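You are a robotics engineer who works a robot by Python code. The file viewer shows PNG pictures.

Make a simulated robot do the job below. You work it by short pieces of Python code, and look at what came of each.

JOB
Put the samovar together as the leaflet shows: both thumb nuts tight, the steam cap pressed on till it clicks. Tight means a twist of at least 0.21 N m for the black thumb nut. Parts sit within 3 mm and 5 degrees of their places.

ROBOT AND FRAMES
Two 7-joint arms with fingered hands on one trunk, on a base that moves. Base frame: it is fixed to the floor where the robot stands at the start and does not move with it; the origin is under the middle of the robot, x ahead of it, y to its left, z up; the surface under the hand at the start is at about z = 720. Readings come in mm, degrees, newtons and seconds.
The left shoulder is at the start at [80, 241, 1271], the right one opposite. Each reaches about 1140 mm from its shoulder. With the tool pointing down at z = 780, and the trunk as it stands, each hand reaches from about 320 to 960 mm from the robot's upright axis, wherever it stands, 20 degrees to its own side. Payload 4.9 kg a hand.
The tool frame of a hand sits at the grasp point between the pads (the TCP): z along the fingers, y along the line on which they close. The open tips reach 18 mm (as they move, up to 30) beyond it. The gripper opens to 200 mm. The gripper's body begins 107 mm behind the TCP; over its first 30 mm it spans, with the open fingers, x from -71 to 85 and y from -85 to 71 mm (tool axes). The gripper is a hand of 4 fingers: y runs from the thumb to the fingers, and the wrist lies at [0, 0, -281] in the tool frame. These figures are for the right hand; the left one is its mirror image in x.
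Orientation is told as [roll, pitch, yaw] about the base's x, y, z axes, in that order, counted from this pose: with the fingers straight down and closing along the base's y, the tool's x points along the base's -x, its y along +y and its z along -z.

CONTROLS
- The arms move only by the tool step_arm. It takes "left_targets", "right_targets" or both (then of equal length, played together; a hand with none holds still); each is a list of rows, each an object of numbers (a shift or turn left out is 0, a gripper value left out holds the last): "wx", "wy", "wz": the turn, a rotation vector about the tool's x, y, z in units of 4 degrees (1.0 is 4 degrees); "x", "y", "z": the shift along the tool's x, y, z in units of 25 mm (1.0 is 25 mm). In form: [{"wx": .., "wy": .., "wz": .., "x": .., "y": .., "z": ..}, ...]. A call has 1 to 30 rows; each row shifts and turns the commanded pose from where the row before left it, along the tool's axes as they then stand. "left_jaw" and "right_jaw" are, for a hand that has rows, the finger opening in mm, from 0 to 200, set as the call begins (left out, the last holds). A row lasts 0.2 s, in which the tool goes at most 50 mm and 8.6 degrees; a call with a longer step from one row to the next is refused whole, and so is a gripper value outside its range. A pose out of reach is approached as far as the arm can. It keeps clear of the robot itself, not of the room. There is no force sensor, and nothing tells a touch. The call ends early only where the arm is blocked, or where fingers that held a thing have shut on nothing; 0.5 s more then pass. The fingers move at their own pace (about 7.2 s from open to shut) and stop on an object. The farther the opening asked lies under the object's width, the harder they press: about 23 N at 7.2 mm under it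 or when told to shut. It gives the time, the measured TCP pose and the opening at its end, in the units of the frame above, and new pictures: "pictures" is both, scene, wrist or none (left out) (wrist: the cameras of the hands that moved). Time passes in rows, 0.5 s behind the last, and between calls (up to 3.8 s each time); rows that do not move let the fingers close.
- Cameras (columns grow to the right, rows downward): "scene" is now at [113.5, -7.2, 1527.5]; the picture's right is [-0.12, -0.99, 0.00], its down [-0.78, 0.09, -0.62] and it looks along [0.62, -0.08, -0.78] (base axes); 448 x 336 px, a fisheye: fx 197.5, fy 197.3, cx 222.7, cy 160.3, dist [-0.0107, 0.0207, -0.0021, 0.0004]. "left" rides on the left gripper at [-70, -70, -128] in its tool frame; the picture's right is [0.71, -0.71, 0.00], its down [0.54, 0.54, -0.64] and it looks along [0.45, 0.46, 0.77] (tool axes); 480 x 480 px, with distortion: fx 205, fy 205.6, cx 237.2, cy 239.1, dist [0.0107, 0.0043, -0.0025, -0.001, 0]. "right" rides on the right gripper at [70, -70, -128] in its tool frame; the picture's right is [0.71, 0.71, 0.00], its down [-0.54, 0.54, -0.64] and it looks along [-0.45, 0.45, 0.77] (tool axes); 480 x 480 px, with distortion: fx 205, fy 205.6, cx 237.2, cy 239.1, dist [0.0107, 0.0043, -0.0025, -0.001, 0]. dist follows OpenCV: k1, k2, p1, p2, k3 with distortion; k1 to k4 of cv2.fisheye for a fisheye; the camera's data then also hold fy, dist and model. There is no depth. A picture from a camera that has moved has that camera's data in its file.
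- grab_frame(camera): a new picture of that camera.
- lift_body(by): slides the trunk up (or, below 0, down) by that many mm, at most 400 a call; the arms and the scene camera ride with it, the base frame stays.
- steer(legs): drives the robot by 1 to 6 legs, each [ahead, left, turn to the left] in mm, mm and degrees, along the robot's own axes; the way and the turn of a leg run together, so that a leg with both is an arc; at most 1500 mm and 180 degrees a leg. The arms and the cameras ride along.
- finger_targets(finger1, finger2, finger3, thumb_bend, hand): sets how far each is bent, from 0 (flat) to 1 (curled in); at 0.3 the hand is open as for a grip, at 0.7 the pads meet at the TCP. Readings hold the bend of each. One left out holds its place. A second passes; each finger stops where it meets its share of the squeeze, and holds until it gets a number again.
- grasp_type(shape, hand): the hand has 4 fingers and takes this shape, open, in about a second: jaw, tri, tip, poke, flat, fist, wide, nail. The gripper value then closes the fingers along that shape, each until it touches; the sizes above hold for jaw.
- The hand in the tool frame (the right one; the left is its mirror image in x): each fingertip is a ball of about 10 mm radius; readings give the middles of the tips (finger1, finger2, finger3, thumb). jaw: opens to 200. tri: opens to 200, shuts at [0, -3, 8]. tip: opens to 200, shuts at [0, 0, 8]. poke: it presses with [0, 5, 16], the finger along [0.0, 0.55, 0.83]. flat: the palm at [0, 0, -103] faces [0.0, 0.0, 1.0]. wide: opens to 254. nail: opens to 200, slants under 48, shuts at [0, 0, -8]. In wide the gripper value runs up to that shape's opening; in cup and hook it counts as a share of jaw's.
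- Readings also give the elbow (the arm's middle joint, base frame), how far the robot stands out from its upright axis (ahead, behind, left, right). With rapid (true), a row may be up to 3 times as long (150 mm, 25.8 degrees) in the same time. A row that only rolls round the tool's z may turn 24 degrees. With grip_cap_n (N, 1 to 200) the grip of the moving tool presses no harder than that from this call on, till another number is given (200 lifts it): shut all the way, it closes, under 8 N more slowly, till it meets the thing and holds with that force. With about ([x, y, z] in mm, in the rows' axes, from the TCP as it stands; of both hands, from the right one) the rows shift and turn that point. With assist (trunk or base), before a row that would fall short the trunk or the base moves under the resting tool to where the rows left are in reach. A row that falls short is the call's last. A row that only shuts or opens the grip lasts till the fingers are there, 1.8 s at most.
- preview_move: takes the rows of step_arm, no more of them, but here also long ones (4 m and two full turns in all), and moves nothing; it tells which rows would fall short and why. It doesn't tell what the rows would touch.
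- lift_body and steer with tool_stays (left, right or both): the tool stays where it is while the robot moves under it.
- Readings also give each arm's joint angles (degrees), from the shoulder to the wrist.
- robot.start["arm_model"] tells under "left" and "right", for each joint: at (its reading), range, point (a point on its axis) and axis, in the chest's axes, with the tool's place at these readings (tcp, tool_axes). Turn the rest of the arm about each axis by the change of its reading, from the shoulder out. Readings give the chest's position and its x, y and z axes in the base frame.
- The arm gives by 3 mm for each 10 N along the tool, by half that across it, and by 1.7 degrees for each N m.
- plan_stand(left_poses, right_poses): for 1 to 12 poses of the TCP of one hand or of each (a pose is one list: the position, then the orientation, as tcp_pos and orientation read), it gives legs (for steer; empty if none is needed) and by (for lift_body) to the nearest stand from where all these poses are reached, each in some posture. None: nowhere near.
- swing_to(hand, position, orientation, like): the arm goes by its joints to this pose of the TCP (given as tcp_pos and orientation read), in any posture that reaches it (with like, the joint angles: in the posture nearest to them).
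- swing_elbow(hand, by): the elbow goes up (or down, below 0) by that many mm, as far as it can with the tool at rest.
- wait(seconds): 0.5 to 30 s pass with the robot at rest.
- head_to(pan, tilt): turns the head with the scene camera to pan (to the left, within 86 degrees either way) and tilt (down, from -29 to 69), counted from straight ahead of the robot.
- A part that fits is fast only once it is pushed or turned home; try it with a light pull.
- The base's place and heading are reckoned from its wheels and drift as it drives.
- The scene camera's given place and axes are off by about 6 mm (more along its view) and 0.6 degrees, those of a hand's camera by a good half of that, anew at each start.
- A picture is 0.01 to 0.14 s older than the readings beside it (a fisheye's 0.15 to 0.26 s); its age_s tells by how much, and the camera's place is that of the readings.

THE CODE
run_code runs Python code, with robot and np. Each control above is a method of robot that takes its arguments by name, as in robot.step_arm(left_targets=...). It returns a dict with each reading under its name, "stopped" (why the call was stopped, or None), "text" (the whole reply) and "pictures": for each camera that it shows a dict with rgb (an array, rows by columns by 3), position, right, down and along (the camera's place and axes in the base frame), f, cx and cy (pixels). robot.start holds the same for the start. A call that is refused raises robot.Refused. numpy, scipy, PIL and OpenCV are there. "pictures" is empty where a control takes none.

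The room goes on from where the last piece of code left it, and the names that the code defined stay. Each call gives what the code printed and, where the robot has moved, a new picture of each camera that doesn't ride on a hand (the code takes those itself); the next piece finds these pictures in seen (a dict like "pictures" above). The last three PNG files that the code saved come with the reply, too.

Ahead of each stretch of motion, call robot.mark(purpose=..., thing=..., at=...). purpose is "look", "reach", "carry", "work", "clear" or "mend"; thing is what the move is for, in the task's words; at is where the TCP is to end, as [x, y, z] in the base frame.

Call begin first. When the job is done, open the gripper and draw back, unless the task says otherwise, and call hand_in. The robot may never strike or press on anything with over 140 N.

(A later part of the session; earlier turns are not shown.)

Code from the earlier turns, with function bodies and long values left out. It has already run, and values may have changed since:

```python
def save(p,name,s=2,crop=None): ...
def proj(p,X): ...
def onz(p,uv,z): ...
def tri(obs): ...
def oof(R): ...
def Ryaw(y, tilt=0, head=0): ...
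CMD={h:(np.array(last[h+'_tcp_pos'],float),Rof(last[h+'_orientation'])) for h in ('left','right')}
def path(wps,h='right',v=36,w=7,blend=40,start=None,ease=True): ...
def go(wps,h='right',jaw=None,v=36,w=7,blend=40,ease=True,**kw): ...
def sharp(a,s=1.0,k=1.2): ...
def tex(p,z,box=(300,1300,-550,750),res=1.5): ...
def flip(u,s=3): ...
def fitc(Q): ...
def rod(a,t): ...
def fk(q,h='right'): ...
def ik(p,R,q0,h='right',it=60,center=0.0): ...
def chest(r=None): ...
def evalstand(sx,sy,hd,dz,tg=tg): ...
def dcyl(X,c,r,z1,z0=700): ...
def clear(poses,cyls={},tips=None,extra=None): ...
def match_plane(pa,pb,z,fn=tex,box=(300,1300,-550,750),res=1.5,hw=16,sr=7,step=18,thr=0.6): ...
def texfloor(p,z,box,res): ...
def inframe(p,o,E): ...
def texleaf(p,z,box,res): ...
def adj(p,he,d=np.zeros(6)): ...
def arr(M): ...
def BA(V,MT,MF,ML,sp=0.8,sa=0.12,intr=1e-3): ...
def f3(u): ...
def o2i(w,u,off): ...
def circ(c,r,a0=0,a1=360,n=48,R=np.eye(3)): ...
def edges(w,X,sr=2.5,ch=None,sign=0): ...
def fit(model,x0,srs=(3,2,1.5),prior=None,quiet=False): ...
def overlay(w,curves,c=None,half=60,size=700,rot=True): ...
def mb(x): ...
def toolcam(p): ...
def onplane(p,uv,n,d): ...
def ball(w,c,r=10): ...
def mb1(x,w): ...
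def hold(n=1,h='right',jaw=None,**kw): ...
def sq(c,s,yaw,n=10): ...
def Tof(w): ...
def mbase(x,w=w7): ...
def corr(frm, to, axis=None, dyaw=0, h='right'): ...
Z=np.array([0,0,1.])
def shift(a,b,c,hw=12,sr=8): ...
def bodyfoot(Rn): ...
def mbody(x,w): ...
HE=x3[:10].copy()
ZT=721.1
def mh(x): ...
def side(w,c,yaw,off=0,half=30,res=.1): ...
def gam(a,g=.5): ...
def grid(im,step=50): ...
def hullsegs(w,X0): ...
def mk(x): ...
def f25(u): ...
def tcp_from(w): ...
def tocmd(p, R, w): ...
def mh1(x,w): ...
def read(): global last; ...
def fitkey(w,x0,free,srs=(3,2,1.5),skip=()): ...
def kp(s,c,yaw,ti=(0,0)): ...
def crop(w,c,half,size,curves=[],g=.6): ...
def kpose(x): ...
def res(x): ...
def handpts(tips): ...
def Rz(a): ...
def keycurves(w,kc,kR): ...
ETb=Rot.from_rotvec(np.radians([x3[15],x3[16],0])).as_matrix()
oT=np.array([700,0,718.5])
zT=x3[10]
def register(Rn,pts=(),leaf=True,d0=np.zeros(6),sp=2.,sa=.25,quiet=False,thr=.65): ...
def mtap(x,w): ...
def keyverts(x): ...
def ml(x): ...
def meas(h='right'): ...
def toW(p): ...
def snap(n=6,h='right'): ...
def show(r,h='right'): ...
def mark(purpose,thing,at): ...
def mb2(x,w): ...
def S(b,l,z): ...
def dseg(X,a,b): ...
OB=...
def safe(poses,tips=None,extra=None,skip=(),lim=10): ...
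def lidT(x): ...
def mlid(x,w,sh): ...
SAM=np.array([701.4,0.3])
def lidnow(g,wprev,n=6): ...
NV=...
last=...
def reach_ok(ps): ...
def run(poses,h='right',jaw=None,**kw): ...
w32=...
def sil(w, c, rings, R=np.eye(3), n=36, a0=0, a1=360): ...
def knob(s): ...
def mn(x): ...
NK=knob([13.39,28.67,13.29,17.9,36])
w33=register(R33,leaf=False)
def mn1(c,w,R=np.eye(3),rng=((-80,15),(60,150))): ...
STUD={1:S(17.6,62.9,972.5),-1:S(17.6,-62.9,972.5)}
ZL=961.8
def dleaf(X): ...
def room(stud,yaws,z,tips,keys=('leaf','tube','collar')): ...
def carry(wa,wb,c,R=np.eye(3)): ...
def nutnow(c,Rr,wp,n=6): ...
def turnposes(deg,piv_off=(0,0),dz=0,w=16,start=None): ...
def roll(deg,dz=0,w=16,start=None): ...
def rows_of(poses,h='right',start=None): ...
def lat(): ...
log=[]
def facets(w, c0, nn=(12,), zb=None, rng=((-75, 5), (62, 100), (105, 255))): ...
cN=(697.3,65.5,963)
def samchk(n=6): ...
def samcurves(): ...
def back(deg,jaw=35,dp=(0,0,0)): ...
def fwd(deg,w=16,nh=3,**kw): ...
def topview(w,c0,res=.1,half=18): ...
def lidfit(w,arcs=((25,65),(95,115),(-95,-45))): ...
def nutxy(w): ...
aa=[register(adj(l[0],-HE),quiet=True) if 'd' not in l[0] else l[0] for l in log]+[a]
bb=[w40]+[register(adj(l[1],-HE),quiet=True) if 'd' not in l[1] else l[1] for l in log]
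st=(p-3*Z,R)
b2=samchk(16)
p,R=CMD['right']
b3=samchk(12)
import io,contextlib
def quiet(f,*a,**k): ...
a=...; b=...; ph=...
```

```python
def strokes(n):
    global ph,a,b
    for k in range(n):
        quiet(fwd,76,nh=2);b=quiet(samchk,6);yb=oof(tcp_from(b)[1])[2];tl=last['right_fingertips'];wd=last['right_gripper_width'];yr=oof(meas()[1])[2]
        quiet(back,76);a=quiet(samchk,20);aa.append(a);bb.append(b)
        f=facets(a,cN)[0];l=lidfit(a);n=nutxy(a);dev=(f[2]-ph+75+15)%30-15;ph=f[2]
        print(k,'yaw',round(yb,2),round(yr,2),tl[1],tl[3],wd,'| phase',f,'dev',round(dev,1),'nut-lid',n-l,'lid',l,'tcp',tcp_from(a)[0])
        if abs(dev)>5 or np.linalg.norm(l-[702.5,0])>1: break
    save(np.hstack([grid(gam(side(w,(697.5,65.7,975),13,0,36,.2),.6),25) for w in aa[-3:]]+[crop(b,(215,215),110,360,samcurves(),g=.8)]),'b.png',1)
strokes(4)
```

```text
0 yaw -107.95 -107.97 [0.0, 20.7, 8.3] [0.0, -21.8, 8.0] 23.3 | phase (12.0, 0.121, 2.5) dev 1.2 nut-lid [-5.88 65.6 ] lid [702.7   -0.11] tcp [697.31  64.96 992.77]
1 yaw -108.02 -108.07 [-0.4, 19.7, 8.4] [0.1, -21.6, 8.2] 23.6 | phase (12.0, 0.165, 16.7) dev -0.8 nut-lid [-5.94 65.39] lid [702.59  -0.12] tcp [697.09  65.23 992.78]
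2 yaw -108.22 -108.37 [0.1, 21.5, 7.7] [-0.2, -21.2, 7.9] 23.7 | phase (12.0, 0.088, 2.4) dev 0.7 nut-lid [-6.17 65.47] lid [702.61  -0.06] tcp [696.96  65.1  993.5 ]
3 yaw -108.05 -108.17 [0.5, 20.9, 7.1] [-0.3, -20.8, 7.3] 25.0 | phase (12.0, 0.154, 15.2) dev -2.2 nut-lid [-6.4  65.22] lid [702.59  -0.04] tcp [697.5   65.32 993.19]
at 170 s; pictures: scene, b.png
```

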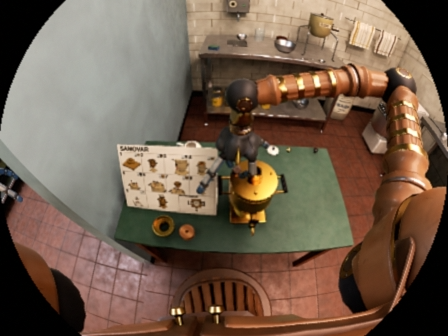

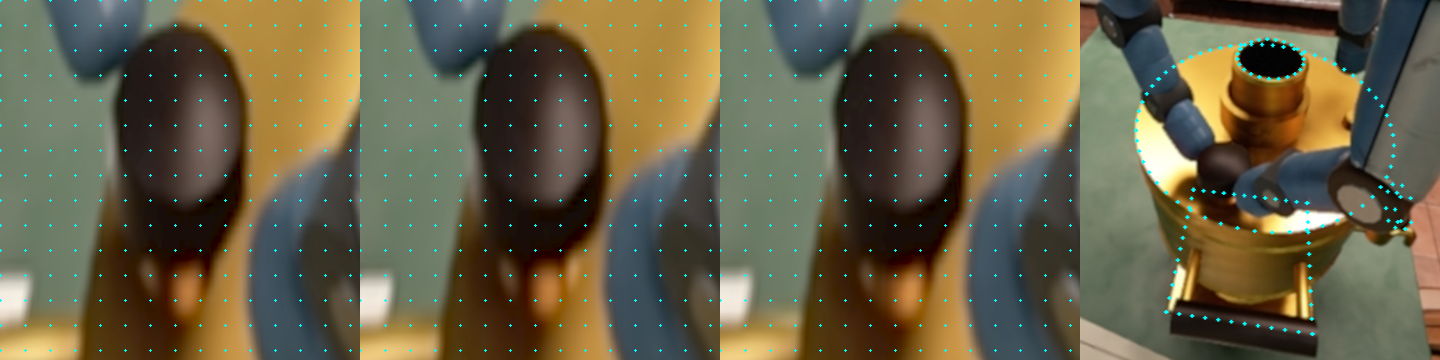

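```python
strokes(4)
```

```text
0 yaw -108.03 -108.17 [0.3, 20.7, 8.4] [-0.3, -20.4, 8.0] 22.4 | phase (12.0, 0.131, 1.4) dev 1.2 nut-lid [-6.49 65.24] lid [702.62  -0.09] tcp [696.77  65.66 992.52]
1 yaw -108.25 -108.17 [0.1, 21.0, 8.6] [-0.4, -19.9, 7.6] 23.7 | phase (12.0, 0.176, 15.0) dev -1.4 nut-lid [-6.63 65.15] lid [702.6    0.04] tcp [696.54  65.55 992.54]
2 yaw -108.35 -108.47 [1.1, 20.6, 6.8] [-0.3, -20.3, 8.1] 24.3 | phase (12.0, 0.143, 1.1) dev 1.1 nut-lid [-7.09 65.2 ] lid [702.67  -0.28] tcp [697.03  65.25 992.14]
3 yaw -108.3 -108.57 [0.9, 20.4, 7.8] [0.1, -21.1, 8.3] 23.1 | phase (12.0, 0.119, 16.4) dev 0.3 nut-lid [-7.16 65.09] lid [702.72  -0.1 ] tcp [697.3  65.1 993.2]
at 190 s; pictures: scene, b.png
```

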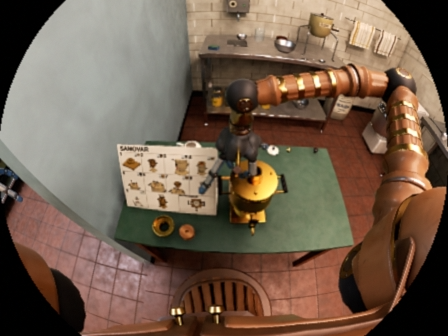

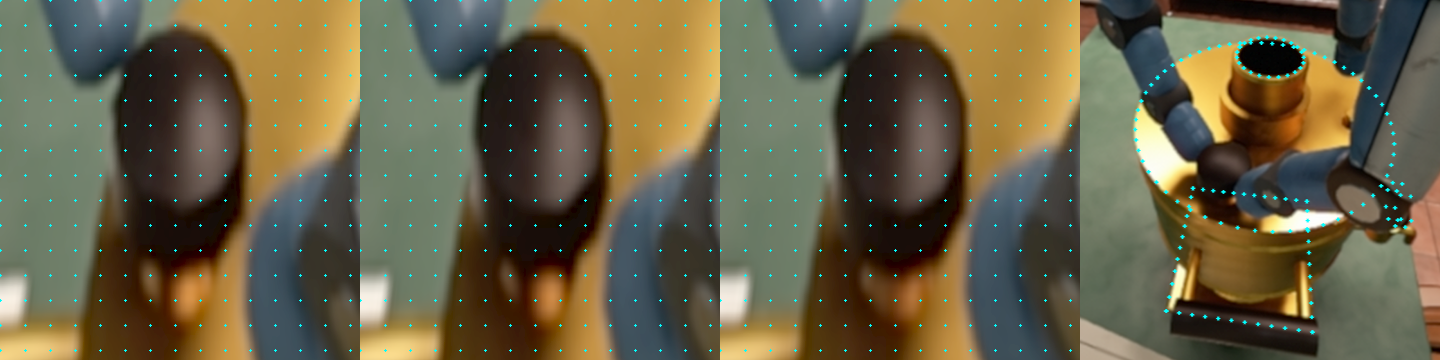

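```python
DZ=[-1.0]
def fwd(deg,w=16,nh=3,**kw):
    p,R=CMD['right'];run([(p,R)]+[(p+DZ[0]*Z,R)]*(nh-1)+roll(-deg,w=w,start=(p+DZ[0]*Z,R)),jaw=15,**kw);DZ[0]=0
strokes(5)
```

```text
0 yaw -108.04 -108.07 [1.4, 20.7, 8.1] [0.4, -19.8, 8.3] 22.9 | phase (12.0, 0.094, 3.4) dev 2.0 nut-lid [-7.27 65.03] lid [702.57  -0.05] tcp [696.64  65.43 991.97]
1 yaw -107.83 -107.97 [2.1, 21.2, 7.6] [0.0, -21.7, 8.6] 22.7 | phase (12.0, 0.035, 28.5) dev 10.1 nut-lid [-6.51 65.26] lid [701.92  -0.3 ] tcp [697.17  65.48 992.04]
at 201 s; pictures: scene, b.png
```

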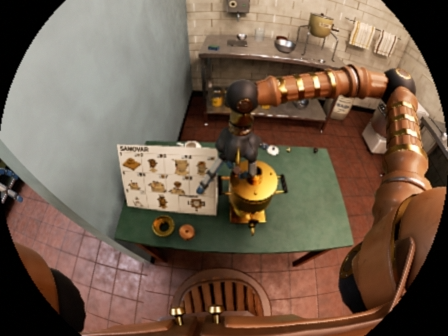

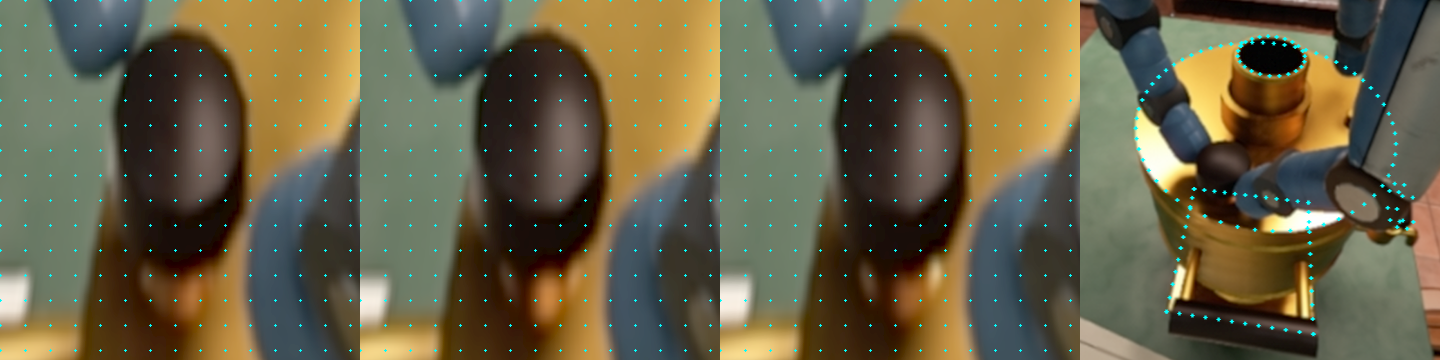

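```python
def state(tag,n=12):
    w=quiet(samchk,n);q,Q=tcp_from(w)
    print(tag,'yaw true',round(oof(Q)[2],2),'read',round(oof(meas()[1])[2],2),'cmd',round(oof(CMD['right'][1])[2],2),'tcp',q,last['right_fingertips'][1],last['right_fingertips'][3],'facets',facets(w,cN));return w
cN=(697.3,65.5,960)
s0=state('open',24)
run([CMD['right']]*2+roll(-24,w=6),jaw=13,grip_cap_n=200)
s1=state('loaded',24)
save(np.hstack([crop(w,(215,195),130,600,samcurves(),g=.8) for w in (s0,s1)]),'a.png',1)
save(np.hstack([crop(w,(238,216),40,500,g=.6) for w in (s0,s1)]),'b.png',1)
```

```text
open yaw true -31.61 read -31.67 cmd -32.0 tcp [697.14  65.43 992.09] [-0.1, 27.0, 8.3] [-0.2, -28.0, 7.4] facets [(12.0, 0.107, 25.1)]
t 203.0 stop None | tcp [696.49  62.98 991.2 ] [ -0.6   -0.2  -55.97] | cmd [695.62  63.56 993.37] [  0.04  -0.21 -56.  ] | w 27.1
   tips [[115.8, 0.3, 6.5], [4.0, 20.1, 6.8], [-119.1, -0.6, 4.8], [0.0, -20.1, 7.1]] q [43.2, 104.1, -97.6, 130.0, 96.5, -75.4, 76.2] elbow [796.2, -316.0, 1374.3] chestz 1269.1
loaded yaw true -56.06 read -55.97 cmd -56.0 tcp [697.71  64.7  990.87] [4.0, 20.1, 6.8] [0.0, -20.1, 7.1] facets [(12.0, 0.144, 7.1)]
at 203 s; pictures: scene, a.png, b.png
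```

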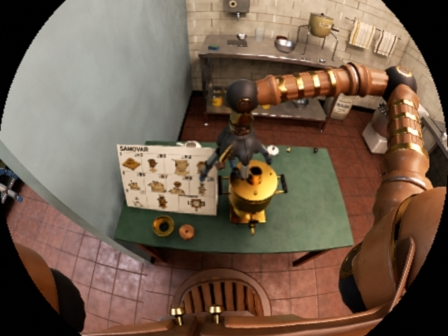

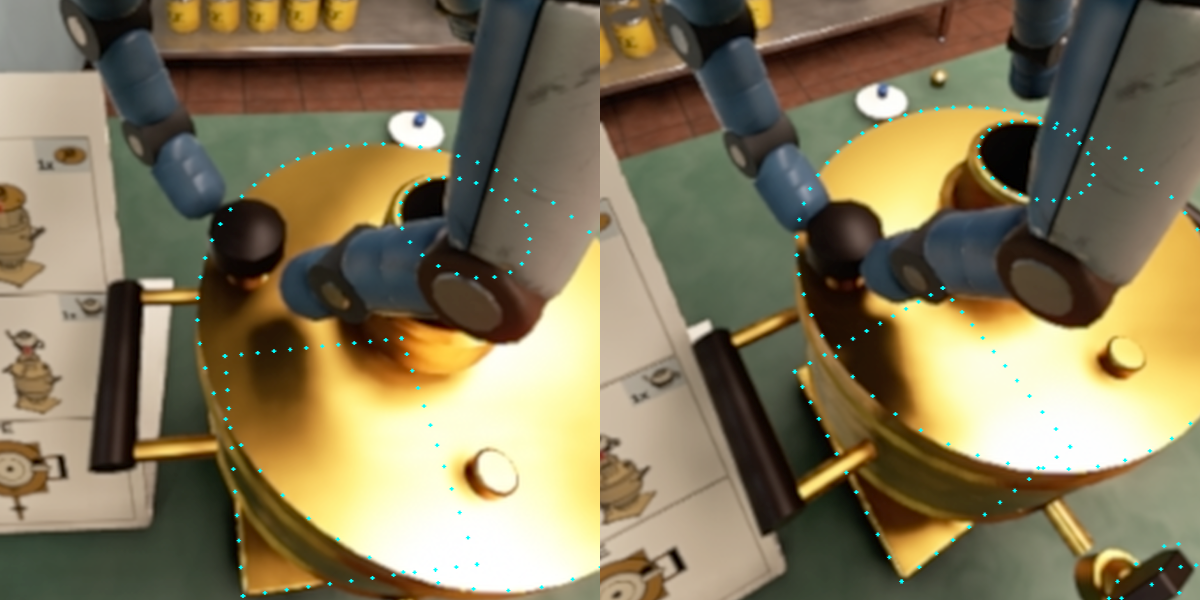

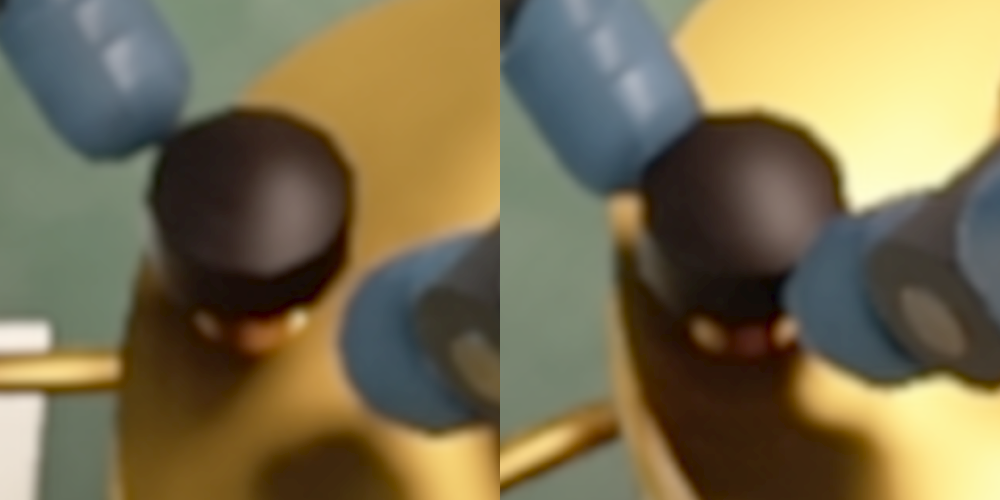

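```python
run(roll(-22,w=6))
s2=state('loaded',24)
save(np.hstack([crop(s2,(215,195),130,600,samcurves(),g=.8),crop(s2,(238,216),40,600,g=.6)]),'a.png',1)
```

```text
t 204.5 stop None | tcp [695.98  62.58 991.2 ] [ -0.2   -0.4  -77.57] | cmd [695.62  63.56 993.37] [  0.12  -0.18 -78.  ] | w 26.4
   tips [[115.8, 0.3, 6.5], [2.9, 20.3, 7.5], [-114.4, 0.0, 5.6], [0.0, -20.1, 7.1]] q [43.0, 104.9, -98.2, 130.1, 96.5, -74.5, 97.8] elbow [795.8, -315.5, 1380.6] chestz 1272.0
loaded yaw true -77.49 read -77.57 cmd -78.0 tcp [697.6   64.07 990.61] [2.9, 20.3, 7.5] [0.0, -20.1, 7.1] facets [(12.0, 0.205, 20.3)]
at 204 s; pictures: scene, a.png
```

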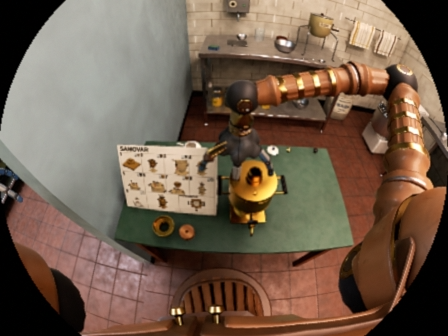

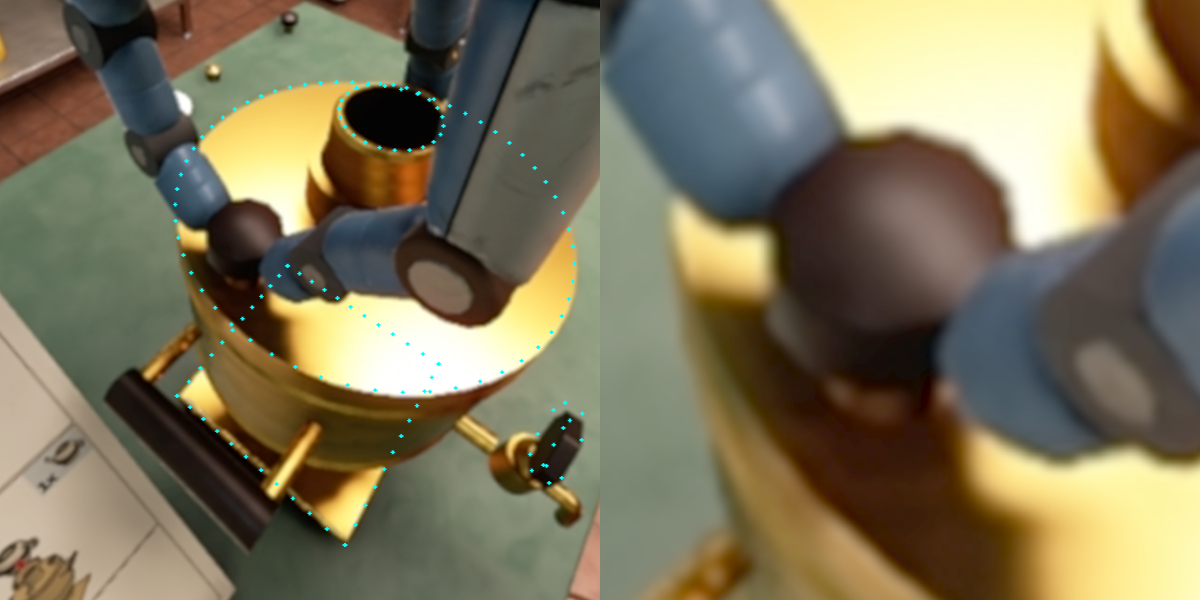

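```python
run(roll(-28,w=7))
s3=state('loaded',24)
hold(1,jaw=35)
s4=state('open',24)
save(np.hstack([crop(s4,(215,195),130,500,samcurves(),g=.8),crop(s3,(238,216),40,500,g=.6),crop(s4,(238,216),40,500,g=.6)]),'a.png',1)
save(np.hstack([topview(w,cN) for w in (s0,s1,s2,s4)]),'b.png',1)
```

```text
t 206.0 stop None | tcp [696.39  63.38 991.4 ] [  -0.2    -0.4  -105.57] | cmd [695.62  63.56 993.37] [   0.19   -0.11 -106.  ] | w 26.3
   tips [[115.8, 0.3, 6.5], [4.3, 21.3, 6.8], [-114.4, 0.0, 5.6], [0.6, -18.8, 5.4]] q [42.7, 106.5, -99.2, 129.9, 97.5, -72.7, 125.4] elbow [793.3, -314.3, 1391.4] chestz 1271.8
loaded yaw true -105.5 read -105.57 cmd -106.0 tcp [698.27  65.09 990.53] [4.3, 21.3, 6.8] [0.6, -18.8, 5.4] facets [(12.0, 0.069, 0.4)]
t 207.3 stop None | tcp [696.5   63.58 991.9 ] [  -0.4    -0.3  -106.17] | cmd [695.62  63.56 993.37] [   0.19   -0.11 -106.  ] | w 34.1
   tips [[127.3, -0.1, -0.1], [1.4, 26.2, 7.4], [-127.8, 0.0, -0.8], [0.7, -25.0, 6.6]] q [42.8, 106.5, -99.1, 129.9, 97.5, -72.5, 125.9] elbow [795.0, -313.3, 1392.6] chestz 1271.6
open yaw true -106.15 read -106.17 cmd -106.0 tcp [697.62  65.96 991.59] [1.4, 26.2, 7.4] [0.7, -25.0, 6.6] facets [(12.0, 0.068, 5.3)]
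at 207 s; pictures: scene, a.png, b.png
```

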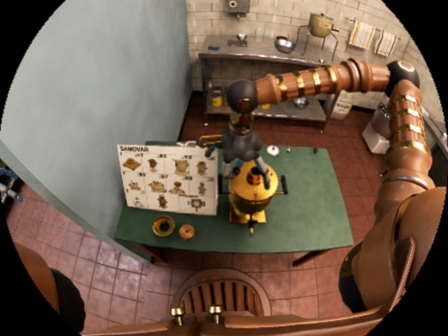

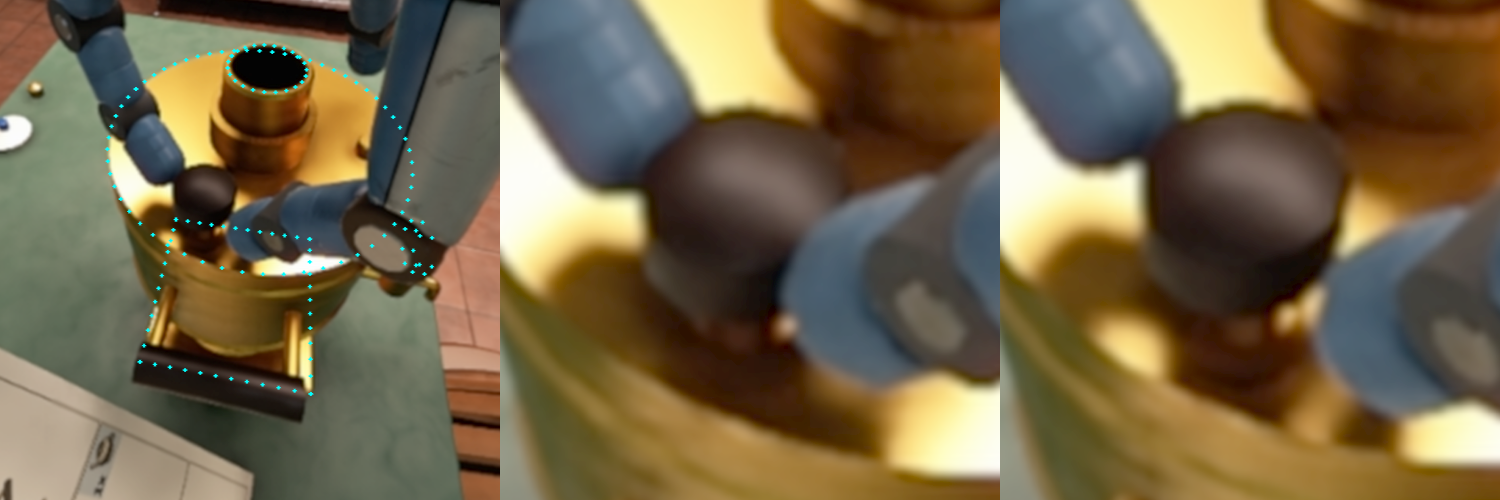

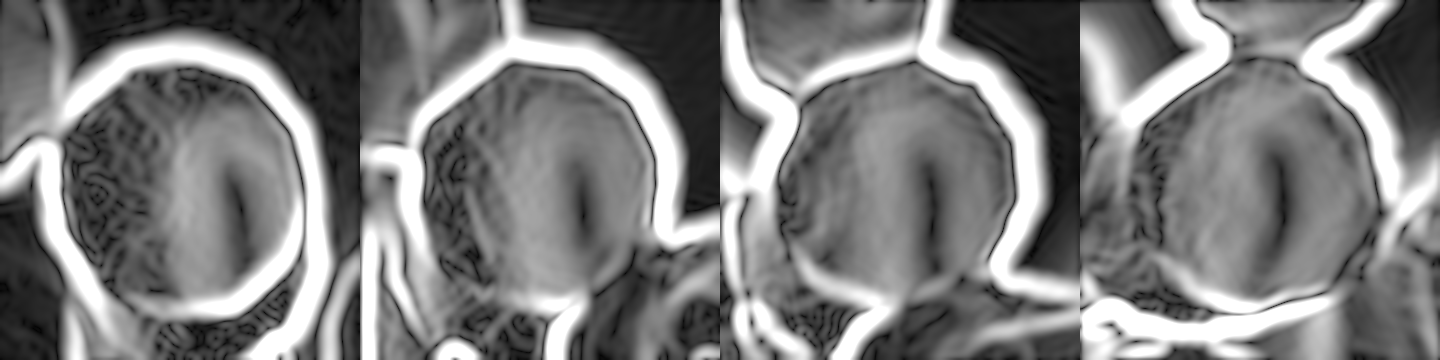

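```python
crop(s2,(215,195),130,600);u=overlay.inv((289,19))
t=tri([(s2,u),(NV[5],np.array([543-360,530-360])/.8),(NV[7],np.array([1247-1080,530-360])/.8)]);print(t);N2=t[0]
def ztab(x,y): n=ETb[:,2];return oT[2]+(zT-n[0]*(x-oT[0])-n[1]*(y-oT[1]))/n[2]
print(ztab(*N2[:2]),ztab(672,-288))
OB['nutL']=lambda X:dcyl(X,STUD[1],13,993,960)
p,R=CMD['right'];Rn=Ryaw(-30)
ps=path([(p+66*Z,R),((850,-50,1056),Ryaw(-85)),((1120,-285,880),Rn),((*N2[:2],795),Rn)],v=38,blend=25)
mark('clear','thumb nut',p+66*Z)
if safe(ps,tips=[[135,0,-5],[0,27,8],[-135,0,-5],[0,-27,8]],lim=1)&reach_ok(ps):
    mark('reach','second thumb nut',(*N2[:2],753))
    run(ps,jaw=44)
    R42=snap(8);w42=register(R42,leaf=False);print(tcp_from(w42)[0],oof(tcp_from(w42)[1]))
    save(np.hstack([crop(w42,(240,200),200,600,g=.8),crop(w42,proj(w42,N2)[0],35,600,[sil(w42,(*N2[:2],ZT),NK)],g=.6)]),'a.png',1)
```

```text
(array([1153.06, -304.01,  743.92]), [array([-0.2,  0.2]), array([-2.7,  0.1]), array([-2. ,  5.3])])
722.3721250579172 722.9075854864028
22 rows; hand {'leaf': (24, 0), 'body': (27, 0), 'tube': (27, 0), 'handles': (63, 0), 'table': (55, 21), 'collar': (24, 0), 'nutL': (5, 0)} arm {} jmargin 14 q [  55.   81. -104.   51.   91.  -74.  -38.]
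t 212.8 stop None | tcp [1151.68 -305.9   791.2 ] [ -0.3    0.3  -29.97] | cmd [1153.06 -304.01  795.  ] [  0.   0. -30.] | w 45.2
   tips [[145.9, 0.3, -13.9], [-0.1, 30.9, 8.7], [-146.7, -0.3, -12.8], [0.0, -32.5, 8.1]] q [55.5, 79.8, -101.5, 51.5, 89.1, -74.9, -37.8] elbow [770.6, -407.9, 1180.7] chestz 1270.3
no matches
[1152.9  -305.94  791.02] [ -0.26   0.29 -29.89]
at 213 s; pictures: scene, a.png
```

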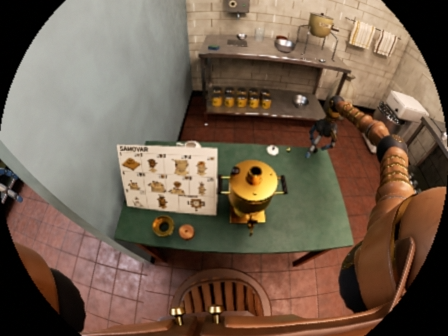

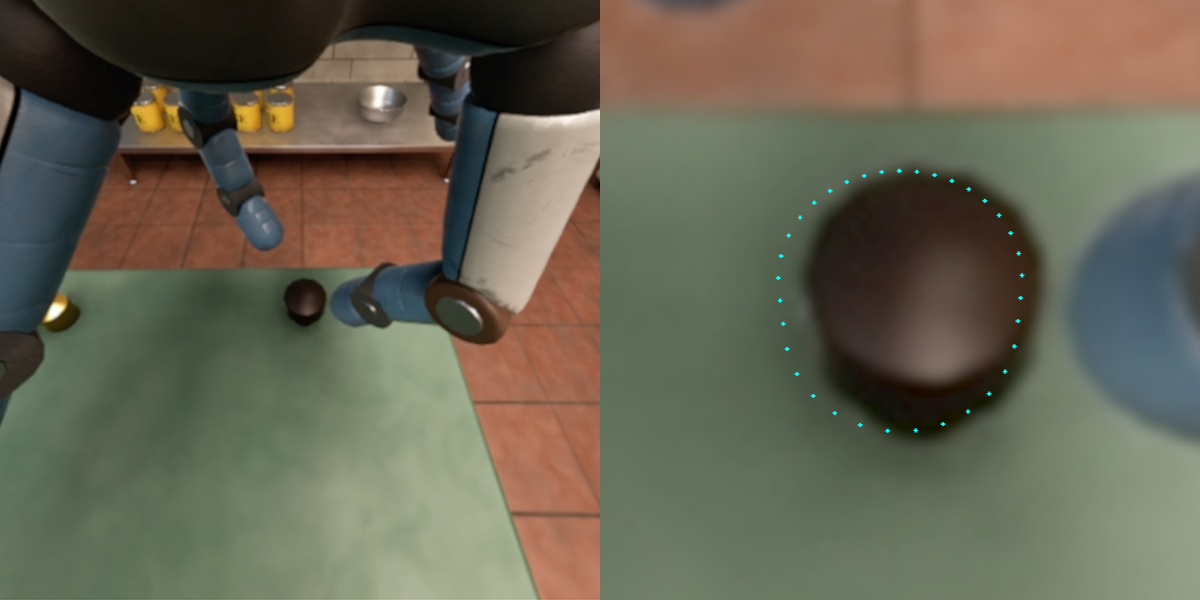

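```python
full=((-150,150),)
f=fit(lambda y:mn1((*y,719.5),w42,rng=full),N2[:2],srs=(6,4,3,2));fit(lambda y:mn1(y,w42,rng=full),[*f,719.5]);fit(lambda y:mn1(y,w32,rng=full),[672.5,-287.7,ZT])
p,R=tocmd((*f,751),Rn,w42)
go([(p+12*Z,R),(p,R)],jaw=39,v=14,blend=8)
R43=snap(8);w43=adj(R43,HE);q,Q=tcp_from(w43);print(q,oof(Q))
rg=((-150,15),(60,150))
f3_=fit(lambda y:mn1(y,w43,rng=rg),[*f,719.5]);print('in tool',Q.T@(f3_-q))
f=fit(lambda y:mn1((*y,719.5),w43,rng=rg),f);print('in tool',Q.T@([*f,719.5]-q))
g_=fit(lambda y:mn1(y,w33,rng=rg),[672.8,-287,ZT]);q3,Q3=tcp_from(w33);print('first nut in tool',Q3.T@(g_-q3))
save(np.hstack([crop(w,(238,222),50,600,g=.55) for w in (w33,w43)]),'a.png',1)
```

```text
fit [1155.03 -306.29] n 20 mad 0.12
fit [1154.68 -306.39  720.05] n 20 mad 0.12
fit [ 672.05 -287.89  722.16] n 20 mad 0.12
t 214.2 stop None | tcp [1155.21 -304.04  752.4 ] [ -0.1    0.   -30.07] | cmd [1155.19 -304.36  754.98] [  0.26  -0.29 -30.11] | w 39.7
   tips [[145.4, -0.1, -13.6], [-1.1, 29.5, 8.0], [-143.1, 0.4, -11.3], [0.0, -29.0, 8.5]] q [53.6, 76.5, -101.1, 47.0, 87.5, -72.7, -39.8] elbow [773.1, -394.8, 1159.8] chestz 1270.3
[1154.86 -301.96  753.18] [ -0.02   0.07 -29.92]
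fit [1153.44 -304.37  721.53] n 39 mad 0.21
in tool [-0.01 -2.78 31.65]
fit [1155.19 -303.97] n 39 mad 0.17
in tool [-1.33 -1.56 33.68]
fit [ 671.99 -287.68  722.27] n 38 mad 0.13
first nut in tool [-0.57  0.92 29.72]
at 214 s; pictures: scene, a.png
```

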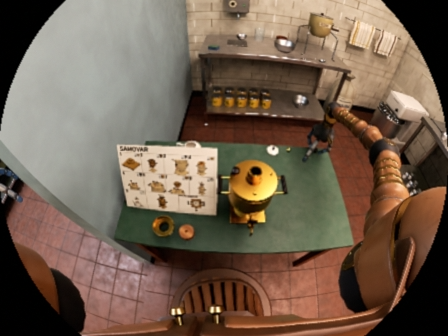

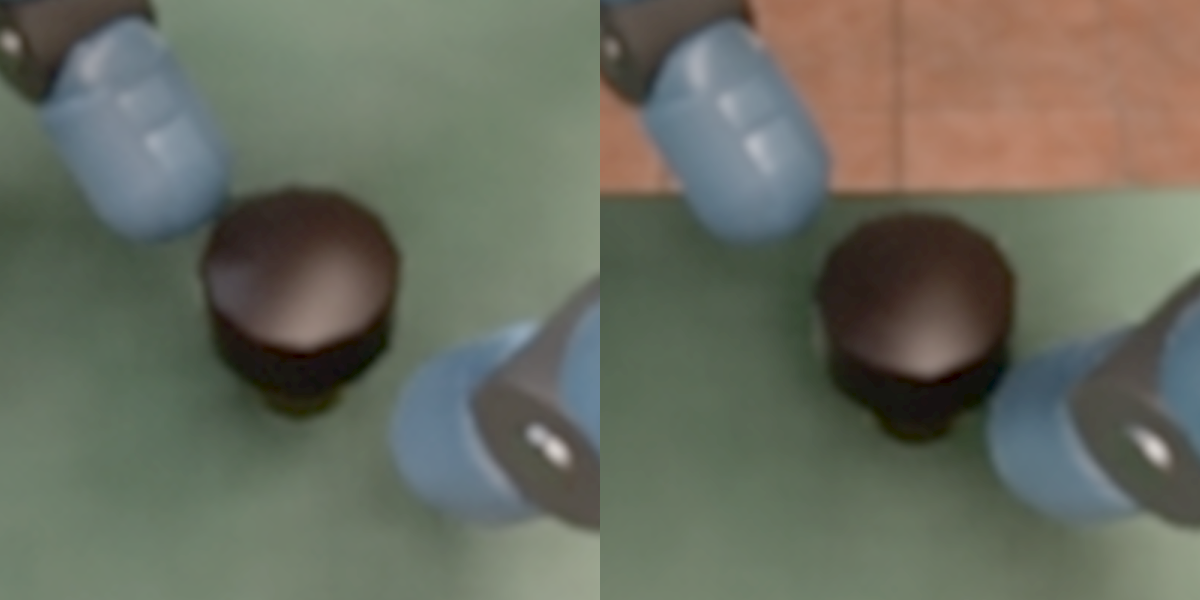

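```python
p,R=CMD['right'];p=p+R@[-.7,-2.6,1.8]
run([(p,R),(p,R),(p,R)],jaw=15,grip_cap_n=12)
R44=snap(8);w44=adj(R44,HE);q,Q=tcp_from(w44)
f=fit(lambda y:mn1((*y,q[2]-30.9),w44),q[:2]);cn2=np.array([*f,q[2]-30.9]);print('in tool',Q.T@(cn2-q))
mark('carry','second thumb nut',STUD[-1]+[0,0,24])
Rs=Ryaw(0);CMD['right']=(CMD['right'][0]+[0,0,-2],CMD['right'][1]);p,R=CMD['right']
ps=path([(p+70*Z,R),((860,-135,1052),Ryaw(-8)),((*STUD[-1][:2],1052),Rs),((*STUD[-1][:2],1014),Rs)],v=34,blend=40)
ok=20<last['right_gripper_width']<29 and np.linalg.norm(f-q[:2])<2.5
if ok and safe(ps,extra=[(0,0,24,8)],skip=('table',),lim=8)&reach_ok(ps):
    run(ps)
    R45=snap(10);w45=register(R45);q,Q=tcp_from(w45);print(q,oof(Q))
    save(np.hstack([crop(w44,(238,212),40,450,g=.7),crop(w45,(238,212),40,450,[circ(STUD[-1],2.7,n=10)],g=.7),crop(w45,(240,180),170,450,samcurves(),g=.8)]),'a.png',1.15)
```

```text
t 215.2 stop None | tcp [1153.37 -307.52  750.6 ] [ -0.1   -0.1  -30.07] | cmd [1154.51 -306.96  753.17] [  0.26  -0.29 -30.11] | w 25.4
   tips [[139.4, -0.1, -8.4], [-0.4, 21.4, 6.6], [-135.8, -0.3, -4.4], [0.3, -20.7, 7.0]] q [53.9, 76.4, -101.1, 47.2, 87.4, -72.6, -39.9] elbow [770.8, -395.4, 1160.5] chestz 1270.2
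fit [1155.28 -305.87] n 32 mad 0.14
in tool [-0.45  1.73 30.9 ]
22 rows; hand {'body': (20, 21), 'tube': (14, 21), 'handles': (57, 21), 'collar': (21, 21), 'nutL': (71, 21)} arm {} jmargin 13 q [ 62.  98. -90. 134.  96. -84.   7.]
t 220.0 stop None | tcp [ 739.35  -51.33 1014.3 ] [-0.2   0.3  -0.17] | cmd [ 738.94  -53.15 1014.  ] [0. 0. 0.] | w 25.1
   tips [[115.2, -0.2, 7.1], [0.1, 21.6, 7.7], [-115.9, -0.5, 6.2], [0.7, -19.5, 7.7]] q [62.2, 99.5, -91.0, 134.2, 96.4, -82.8, 6.6] elbow [750.2, -456.0, 1344.2] chestz 1271.2
reg table 45 leaf 0 d [ 1.08  1.64 -0.55  0.17  0.06  0.07] sd [1.02 0.97 0.95 0.12 0.14 0.06] mad 0.15 []
[ 740.25  -51.24 1014.14] [-0.06  0.36  0.06]
at 220 s; pictures: scene, a.png
```

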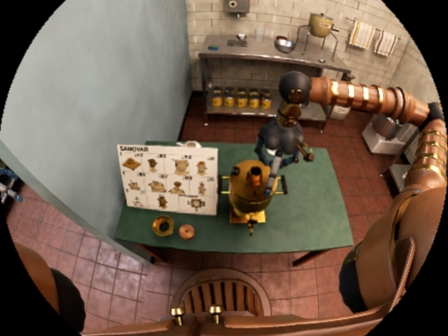

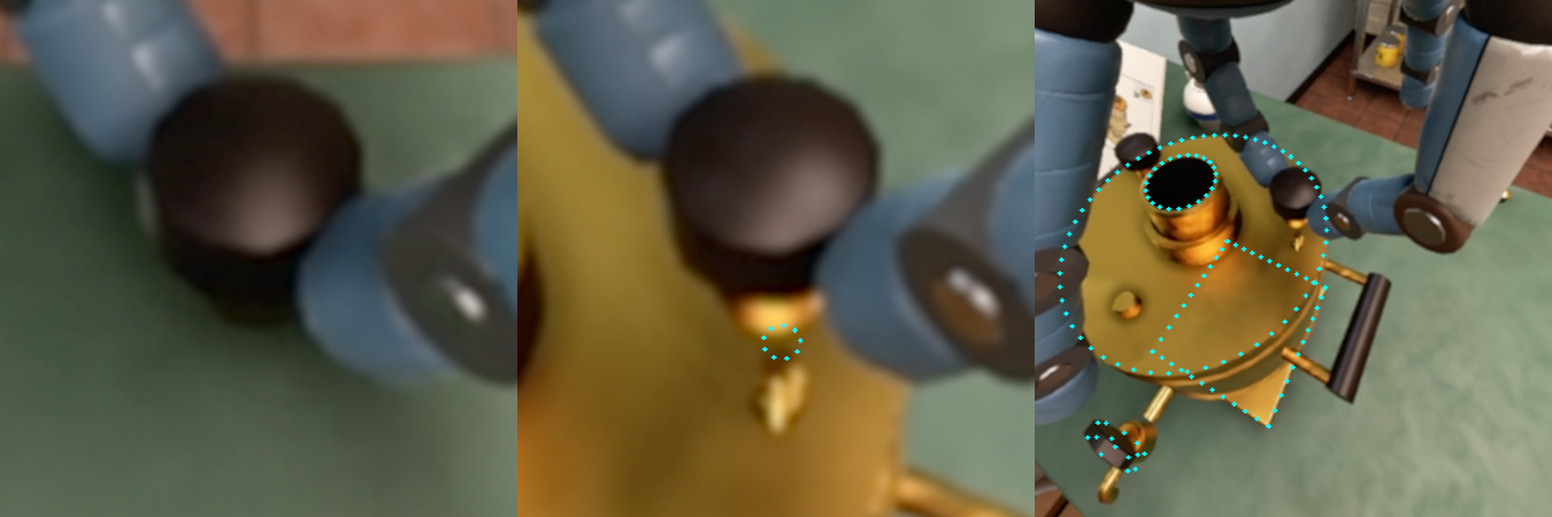

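```python
crop(w45,(238,212),40,450);hole=onz(w45,overlay.inv(np.array([778-517.5,410])/1.15),ZL);print('hole',hole)
def msam(x,w,arcs):
    return [(w,circ((x[0],x[1],ZL-.3),83.1,a_,b_,14),(1,-1,0),-1) for a_,b_ in arcs]+[(w,circ((x[0],x[1],1007.6),18.7,n=30),(1,1,0),1)]
fs=fit(lambda x:msam(x,w45,((-75,-55),(35,75),(165,215))),SAM,srs=(4,3,2))
ft=fit(lambda x:msam(x,w45,()),SAM,srs=(4,3,2))
d=hole[:2]-ft;print(np.linalg.norm(d),np.degrees(np.arctan2(d[1],d[0]))+74.2)
c,Rr=carry(w44,w45,cn2);f=fit(lambda y:mn1((*y,c[2]),w45,Rr),c[:2]);f3_=fit(lambda y:mn1(y,w45,Rr),c);print(c,Rr[:,2])
save(crop(dict(w45,rgb=sharp(w45['rgb'])),(238,200),25,700,[circ(hole,3.3,n=12),circ(hole+10.7*Z,2.7,n=12)],g=.9),'a.png',1)
```

```text
hole [734.8  -56.55 961.8 ]
fit [700.44  -0.31] n 48 mad 0.35
fit [700.41  -0.35] n 30 mad 0.27
65.8842243043987 15.662115014260536
fit [740.45 -49.25] n 40 mad 0.12
fit [739.36 -50.53 985.12] n 40 mad 0.17
[740.51 -49.54 983.23] [0.01 0.   1.  ]
at 220 s; pictures: a.png
```

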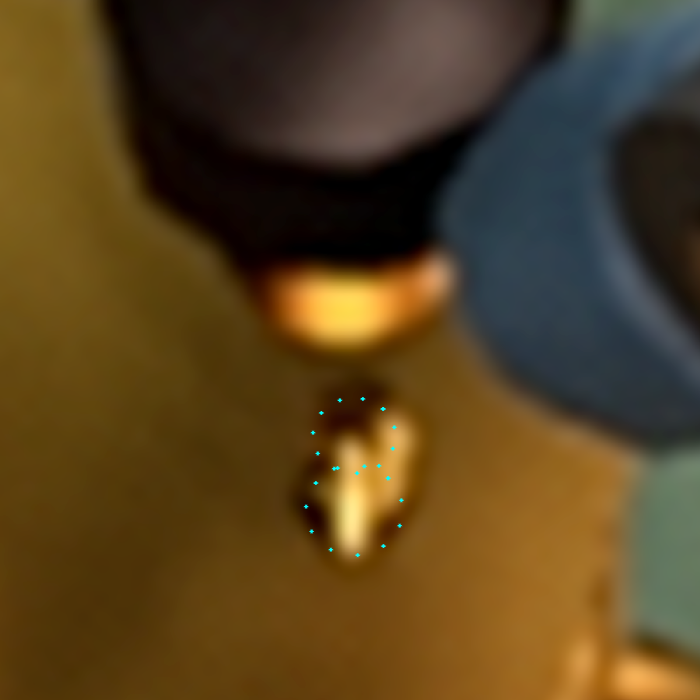

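```python
def mbs(x,w,segs):
    s=sq((x[0],x[1],739.3),149.4,x[2],41);return [(w,s[i][a_:b_],(1,-1,0),-1) for i,a_,b_ in segs]
fit(lambda x:mbs(x,w45,((1,28,40),(2,1,12),(2,24,36))),[*SAM,19],srs=(3,2,1.5))
STUD[-1]=np.array([735.6,-56.4,972.5]);SAM=np.array([700.4,-.3]);SY=16.4
c=np.array([739.9,-50.0,984.2])
p,R=corr(c,STUD[-1]+[0,0,2.5],Rr[:,2],-3)
go([(p+3*Z,R),(p,R)],v=5,w=2,blend=2)
c,Rr,w46=nutnow(c,Rr,w45);ft=fit(lambda x:msam(x,w46,()),SAM,srs=(4,3,2))
tgt=STUD[-1]+[*(ft-SAM),0];print('target',tgt)
p,R=corr(c,tgt+[0,0,1.])
if np.linalg.norm(c[:2]-tgt[:2])<1.8:
    run([(p,R),(p-2.5*Z,R),(p-5*Z,R)])
    c,Rr,w47=nutnow(c,Rr,w46);ft=fit(lambda x:msam(x,w47,()),SAM,srs=(4,3,2))
    save(np.hstack([crop(w,(238,212),40,600,g=.7) for w in (w46,w47)]),'a.png',1)
```

```text
fit [703.23  -1.94  17.3 ] n 34 mad 0.27
t 221.4 stop None | tcp [ 736.26  -59.   1004.3 ] [-0.2  -0.1  -2.77] | cmd [ 734.28  -59.54 1004.79] [ 0.11 -0.37 -3.  ] | w 25.1
   tips [[115.2, -0.2, 7.1], [0.1, 21.6, 7.7], [-115.9, -0.5, 6.2], [0.7, -19.5, 7.7]] q [63.1, 99.6, -92.1, 135.6, 95.1, -81.8, 9.8] elbow [740.7, -462.1, 1344.7] chestz 1271.3
true tcp [ 735.7   -57.73 1006.27] [-0.12 -0.11 -2.71] nut rigid [735.65 -56.51 976.33] seen [735.62 -56.39]
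fit [700.34   0.07] n 30 mad 0.24
target [735.54 -56.03 972.5 ]
t 222.9 stop None | tcp [734.87 -57.68 997.5 ] [-0.1  -0.1  -2.77] | cmd [734.17 -59.06 996.96] [ 0.11 -0.37 -3.  ] | w 25.1
   tips [[115.2, -0.2, 7.1], [0.1, 21.6, 7.7], [-115.9, -0.5, 6.2], [0.7, -19.5, 7.7]] q [62.9, 99.0, -93.2, 135.8, 93.8, -81.4, 10.2] elbow [746.7, -458.7, 1339.3] chestz 1271.3
true tcp [735.2  -56.58 997.83] [-0.1  -0.12 -2.69] nut rigid [735.16 -55.35 967.89] seen [735.73 -54.94]
fit [700.7    0.45] n 30 mad 0.15
at 223 s; pictures: scene, a.png
```

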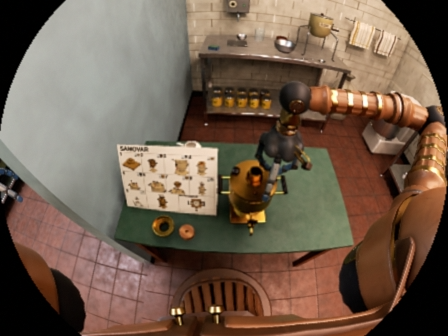

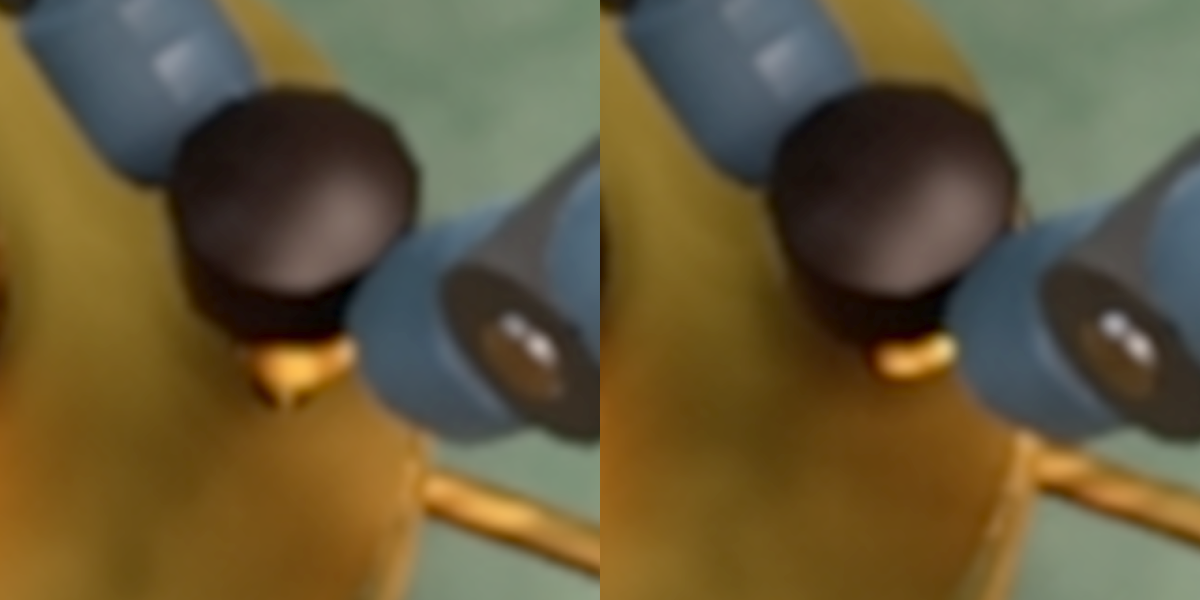

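```python
STUD[1]=S(17.6,62.9,972.5);print(STUD[1]);TAP=S(-122.3,0,847.2)
ys=list(range(5,-126,-10));print(ys)
room(STUD[-1],ys,992,[[115,0,6],[0,20.6,8],[-115,0,6],[0,-20.6,8]],('tube','collar','nutL'));room(STUD[-1],ys,992,[[146,0,-13],[0,27,8],[-146,0,-13],[0,-27,8]],('tube','collar','nutL','leaf'))
mark('work','second thumb nut',(735.6,-56.4,993))
p,R=CMD['right'];st=(p+[.3,.3,-5],R)
ps=[(p-2.5*Z,R),st]+roll(-50,start=st,w=13)
if safe(ps,lim=4):
    run(ps)
    c,Rr,w48=nutnow(c,Rr,w47)
    save(np.hstack([crop(w48,(238,212),40,600,g=.7),crop(w48,(240,190),150,600,g=.8)]),'a.png',1)
```

```text
[699.52  65.01 972.5 ]
[5, -5, -15, -25, -35, -45, -55, -65, -75, -85, -95, -105, -115, -125]
tube [0, 7, 14, 21, 20, 13, 9, 10, 15, 24, 18, 11, 4, -1]
collar [7, 10, 14, 18, 21, 14, 10, 11, 16, 21, 16, 12, 8, 5]
nutL [59, 63, 68, 75, 56, 37, 17, -1, -10, 3, 23, 43, 62, 73]
tube [-1, 6, 14, 22, 28, 33, 32, 33, 31, 26, 18, 10, 2, -4]
collar [3, 7, 12, 17, 22, 27, 31, 29, 25, 20, 15, 10, 5, 1]
nutL [55, 59, 65, 72, 68, 47, 26, 9, 3, 13, 33, 53, 74, 70]
leaf [146, 143, 143, 146, 151, 151, 128, 106, 86, 69, 60, 61, 73, 94]
7 rows; hand {'body': (12, 1), 'tube': (5, 0), 'handles': (47, 3), 'collar': (9, 1), 'nutL': (23, 6)} arm {} jmargin 12 q [ 63. 100. -95. 135.  93. -80.  60.]
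t 224.6 stop None | tcp [735.37 -58.29 993.4 ] [  0.3   -0.1  -53.07] | cmd [734.47 -58.76 991.96] [  0.35  -0.16 -53.  ] | w 24.4
   tips [[115.2, -0.2, 7.1], [0.6, 21.2, 8.1], [-115.9, -0.5, 6.2], [0.7, -19.5, 7.7]] q [62.9, 100.2, -94.5, 135.8, 93.5, -79.5, 60.6] elbow [746.0, -458.6, 1343.9] chestz 1271.2
true tcp [736.74 -55.9  993.8 ] [  0.16  -0.21 -53.26] nut rigid [737.79 -55.05 963.87] seen [738.28 -54.44]
at 225 s; pictures: scene, a.png
```

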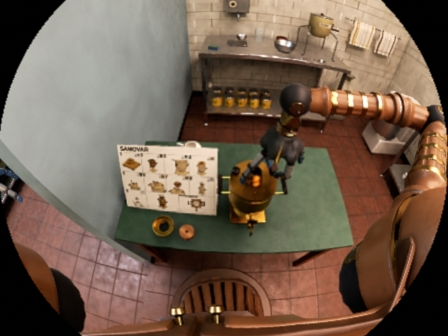

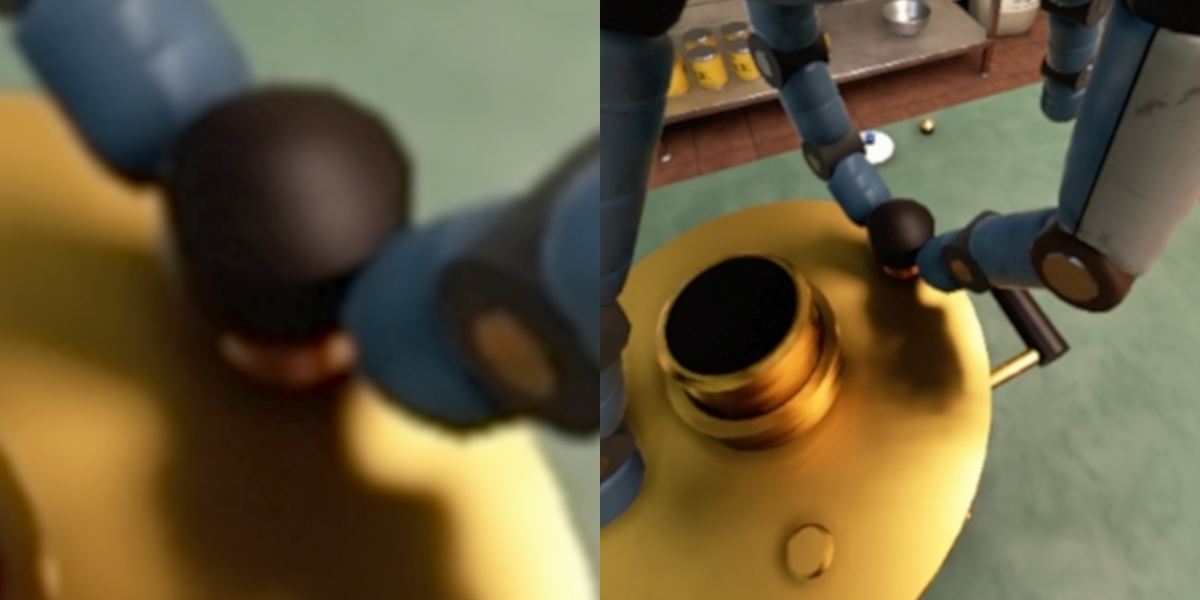

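```python
back(49,dp=(0,0,1.2))
cM=(735.8,-56,963)
def nutxy2(w): return fit(lambda y:mn1((*y,963),w,rng=((-120,20),(60,150))),cM[:2],srs=(4,3,2,1.5),quiet=True)
def tubefit(w): return fit(lambda x:msam(x,w,()),SAM,srs=(5,3,2,1.5),quiet=True)
a=samchk(20);A2=[a];B2=[];ph=facets(a,cM)[0][2];print(facets(a,cM),nutxy2(a),nutxy2(a)-tubefit(a))
def ft_(b): 
    global last
    last=robot.finger_targets(finger2=b,thumb_bend=b,hand='right');show(last)
ft_(0.664)
t=np.array(last['right_fingertips'])
if t[0,0]>142 and abs(t[1,1]+t[3,1])<5:
    run(roll(-104,w=21));b=samchk(8);B2.append(b)
    save(np.hstack([crop(a,(238,216),40,480,g=.7),crop(b,(238,216),40,480,g=.7),crop(b,(240,190),170,480,g=.8)]),'a.png',1)
```

```text
t 226.9 stop None | tcp [734.47 -58.28 994.9 ] [-0.1   0.   -4.07] | cmd [734.47 -58.76 993.16] [ 0.11 -0.37 -4.  ] | w 34.5
   tips [[146.4, 0.1, -13.6], [1.0, 27.4, 8.2], [-145.7, 0.1, -13.2], [0.5, -26.7, 8.3]] q [62.9, 98.3, -93.6, 135.6, 93.2, -81.5, 11.4] elbow [746.9, -460.4, 1335.2] chestz 1273.3
true tcp [734.33 -56.19 993.76] [-0.13 -0.12 -3.96]
[(12.0, 0.144, 29.3)] [736.49 -54.  ] [ 36.7  -54.42]
t 228.2 stop None | tcp [734.75 -59.38 994.3 ] [-0.1   0.   -4.37] | cmd [734.47 -58.76 993.16] [ 0.11 -0.37 -4.  ] | w 133.8
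   tips [[146.4, 0.1, -13.6], [-0.2, 23.5, 10.1], [-146.1, 0.5, -13.0], [0.3, -19.3, 8.7]] q [63.0, 98.4, -93.5, 135.7, 93.2, -81.5, 11.6] elbow [745.8, -463.2, 1334.6] chestz 1273.3
t 230.0 stop None | tcp [733.68 -56.97 993.9 ] [   0.      0.   -108.47] | cmd [734.47 -58.76 993.16] [   0.33    0.2  -108.  ] | w 133.9
   tips [[146.4, 0.1, -13.6], [2.0, 22.2, 10.1], [-146.1, 0.5, -13.0], [0.3, -21.0, 9.4]] q [62.6, 101.6, -95.1, 135.7, 94.5, -78.1, 115.7] elbow [748.6, -455.5, 1353.1] chestz 1270.8
true tcp [735.04 -55.38 995.27] [   0.17   -0.08 -108.31]
at 230 s; pictures: scene, a.png
```

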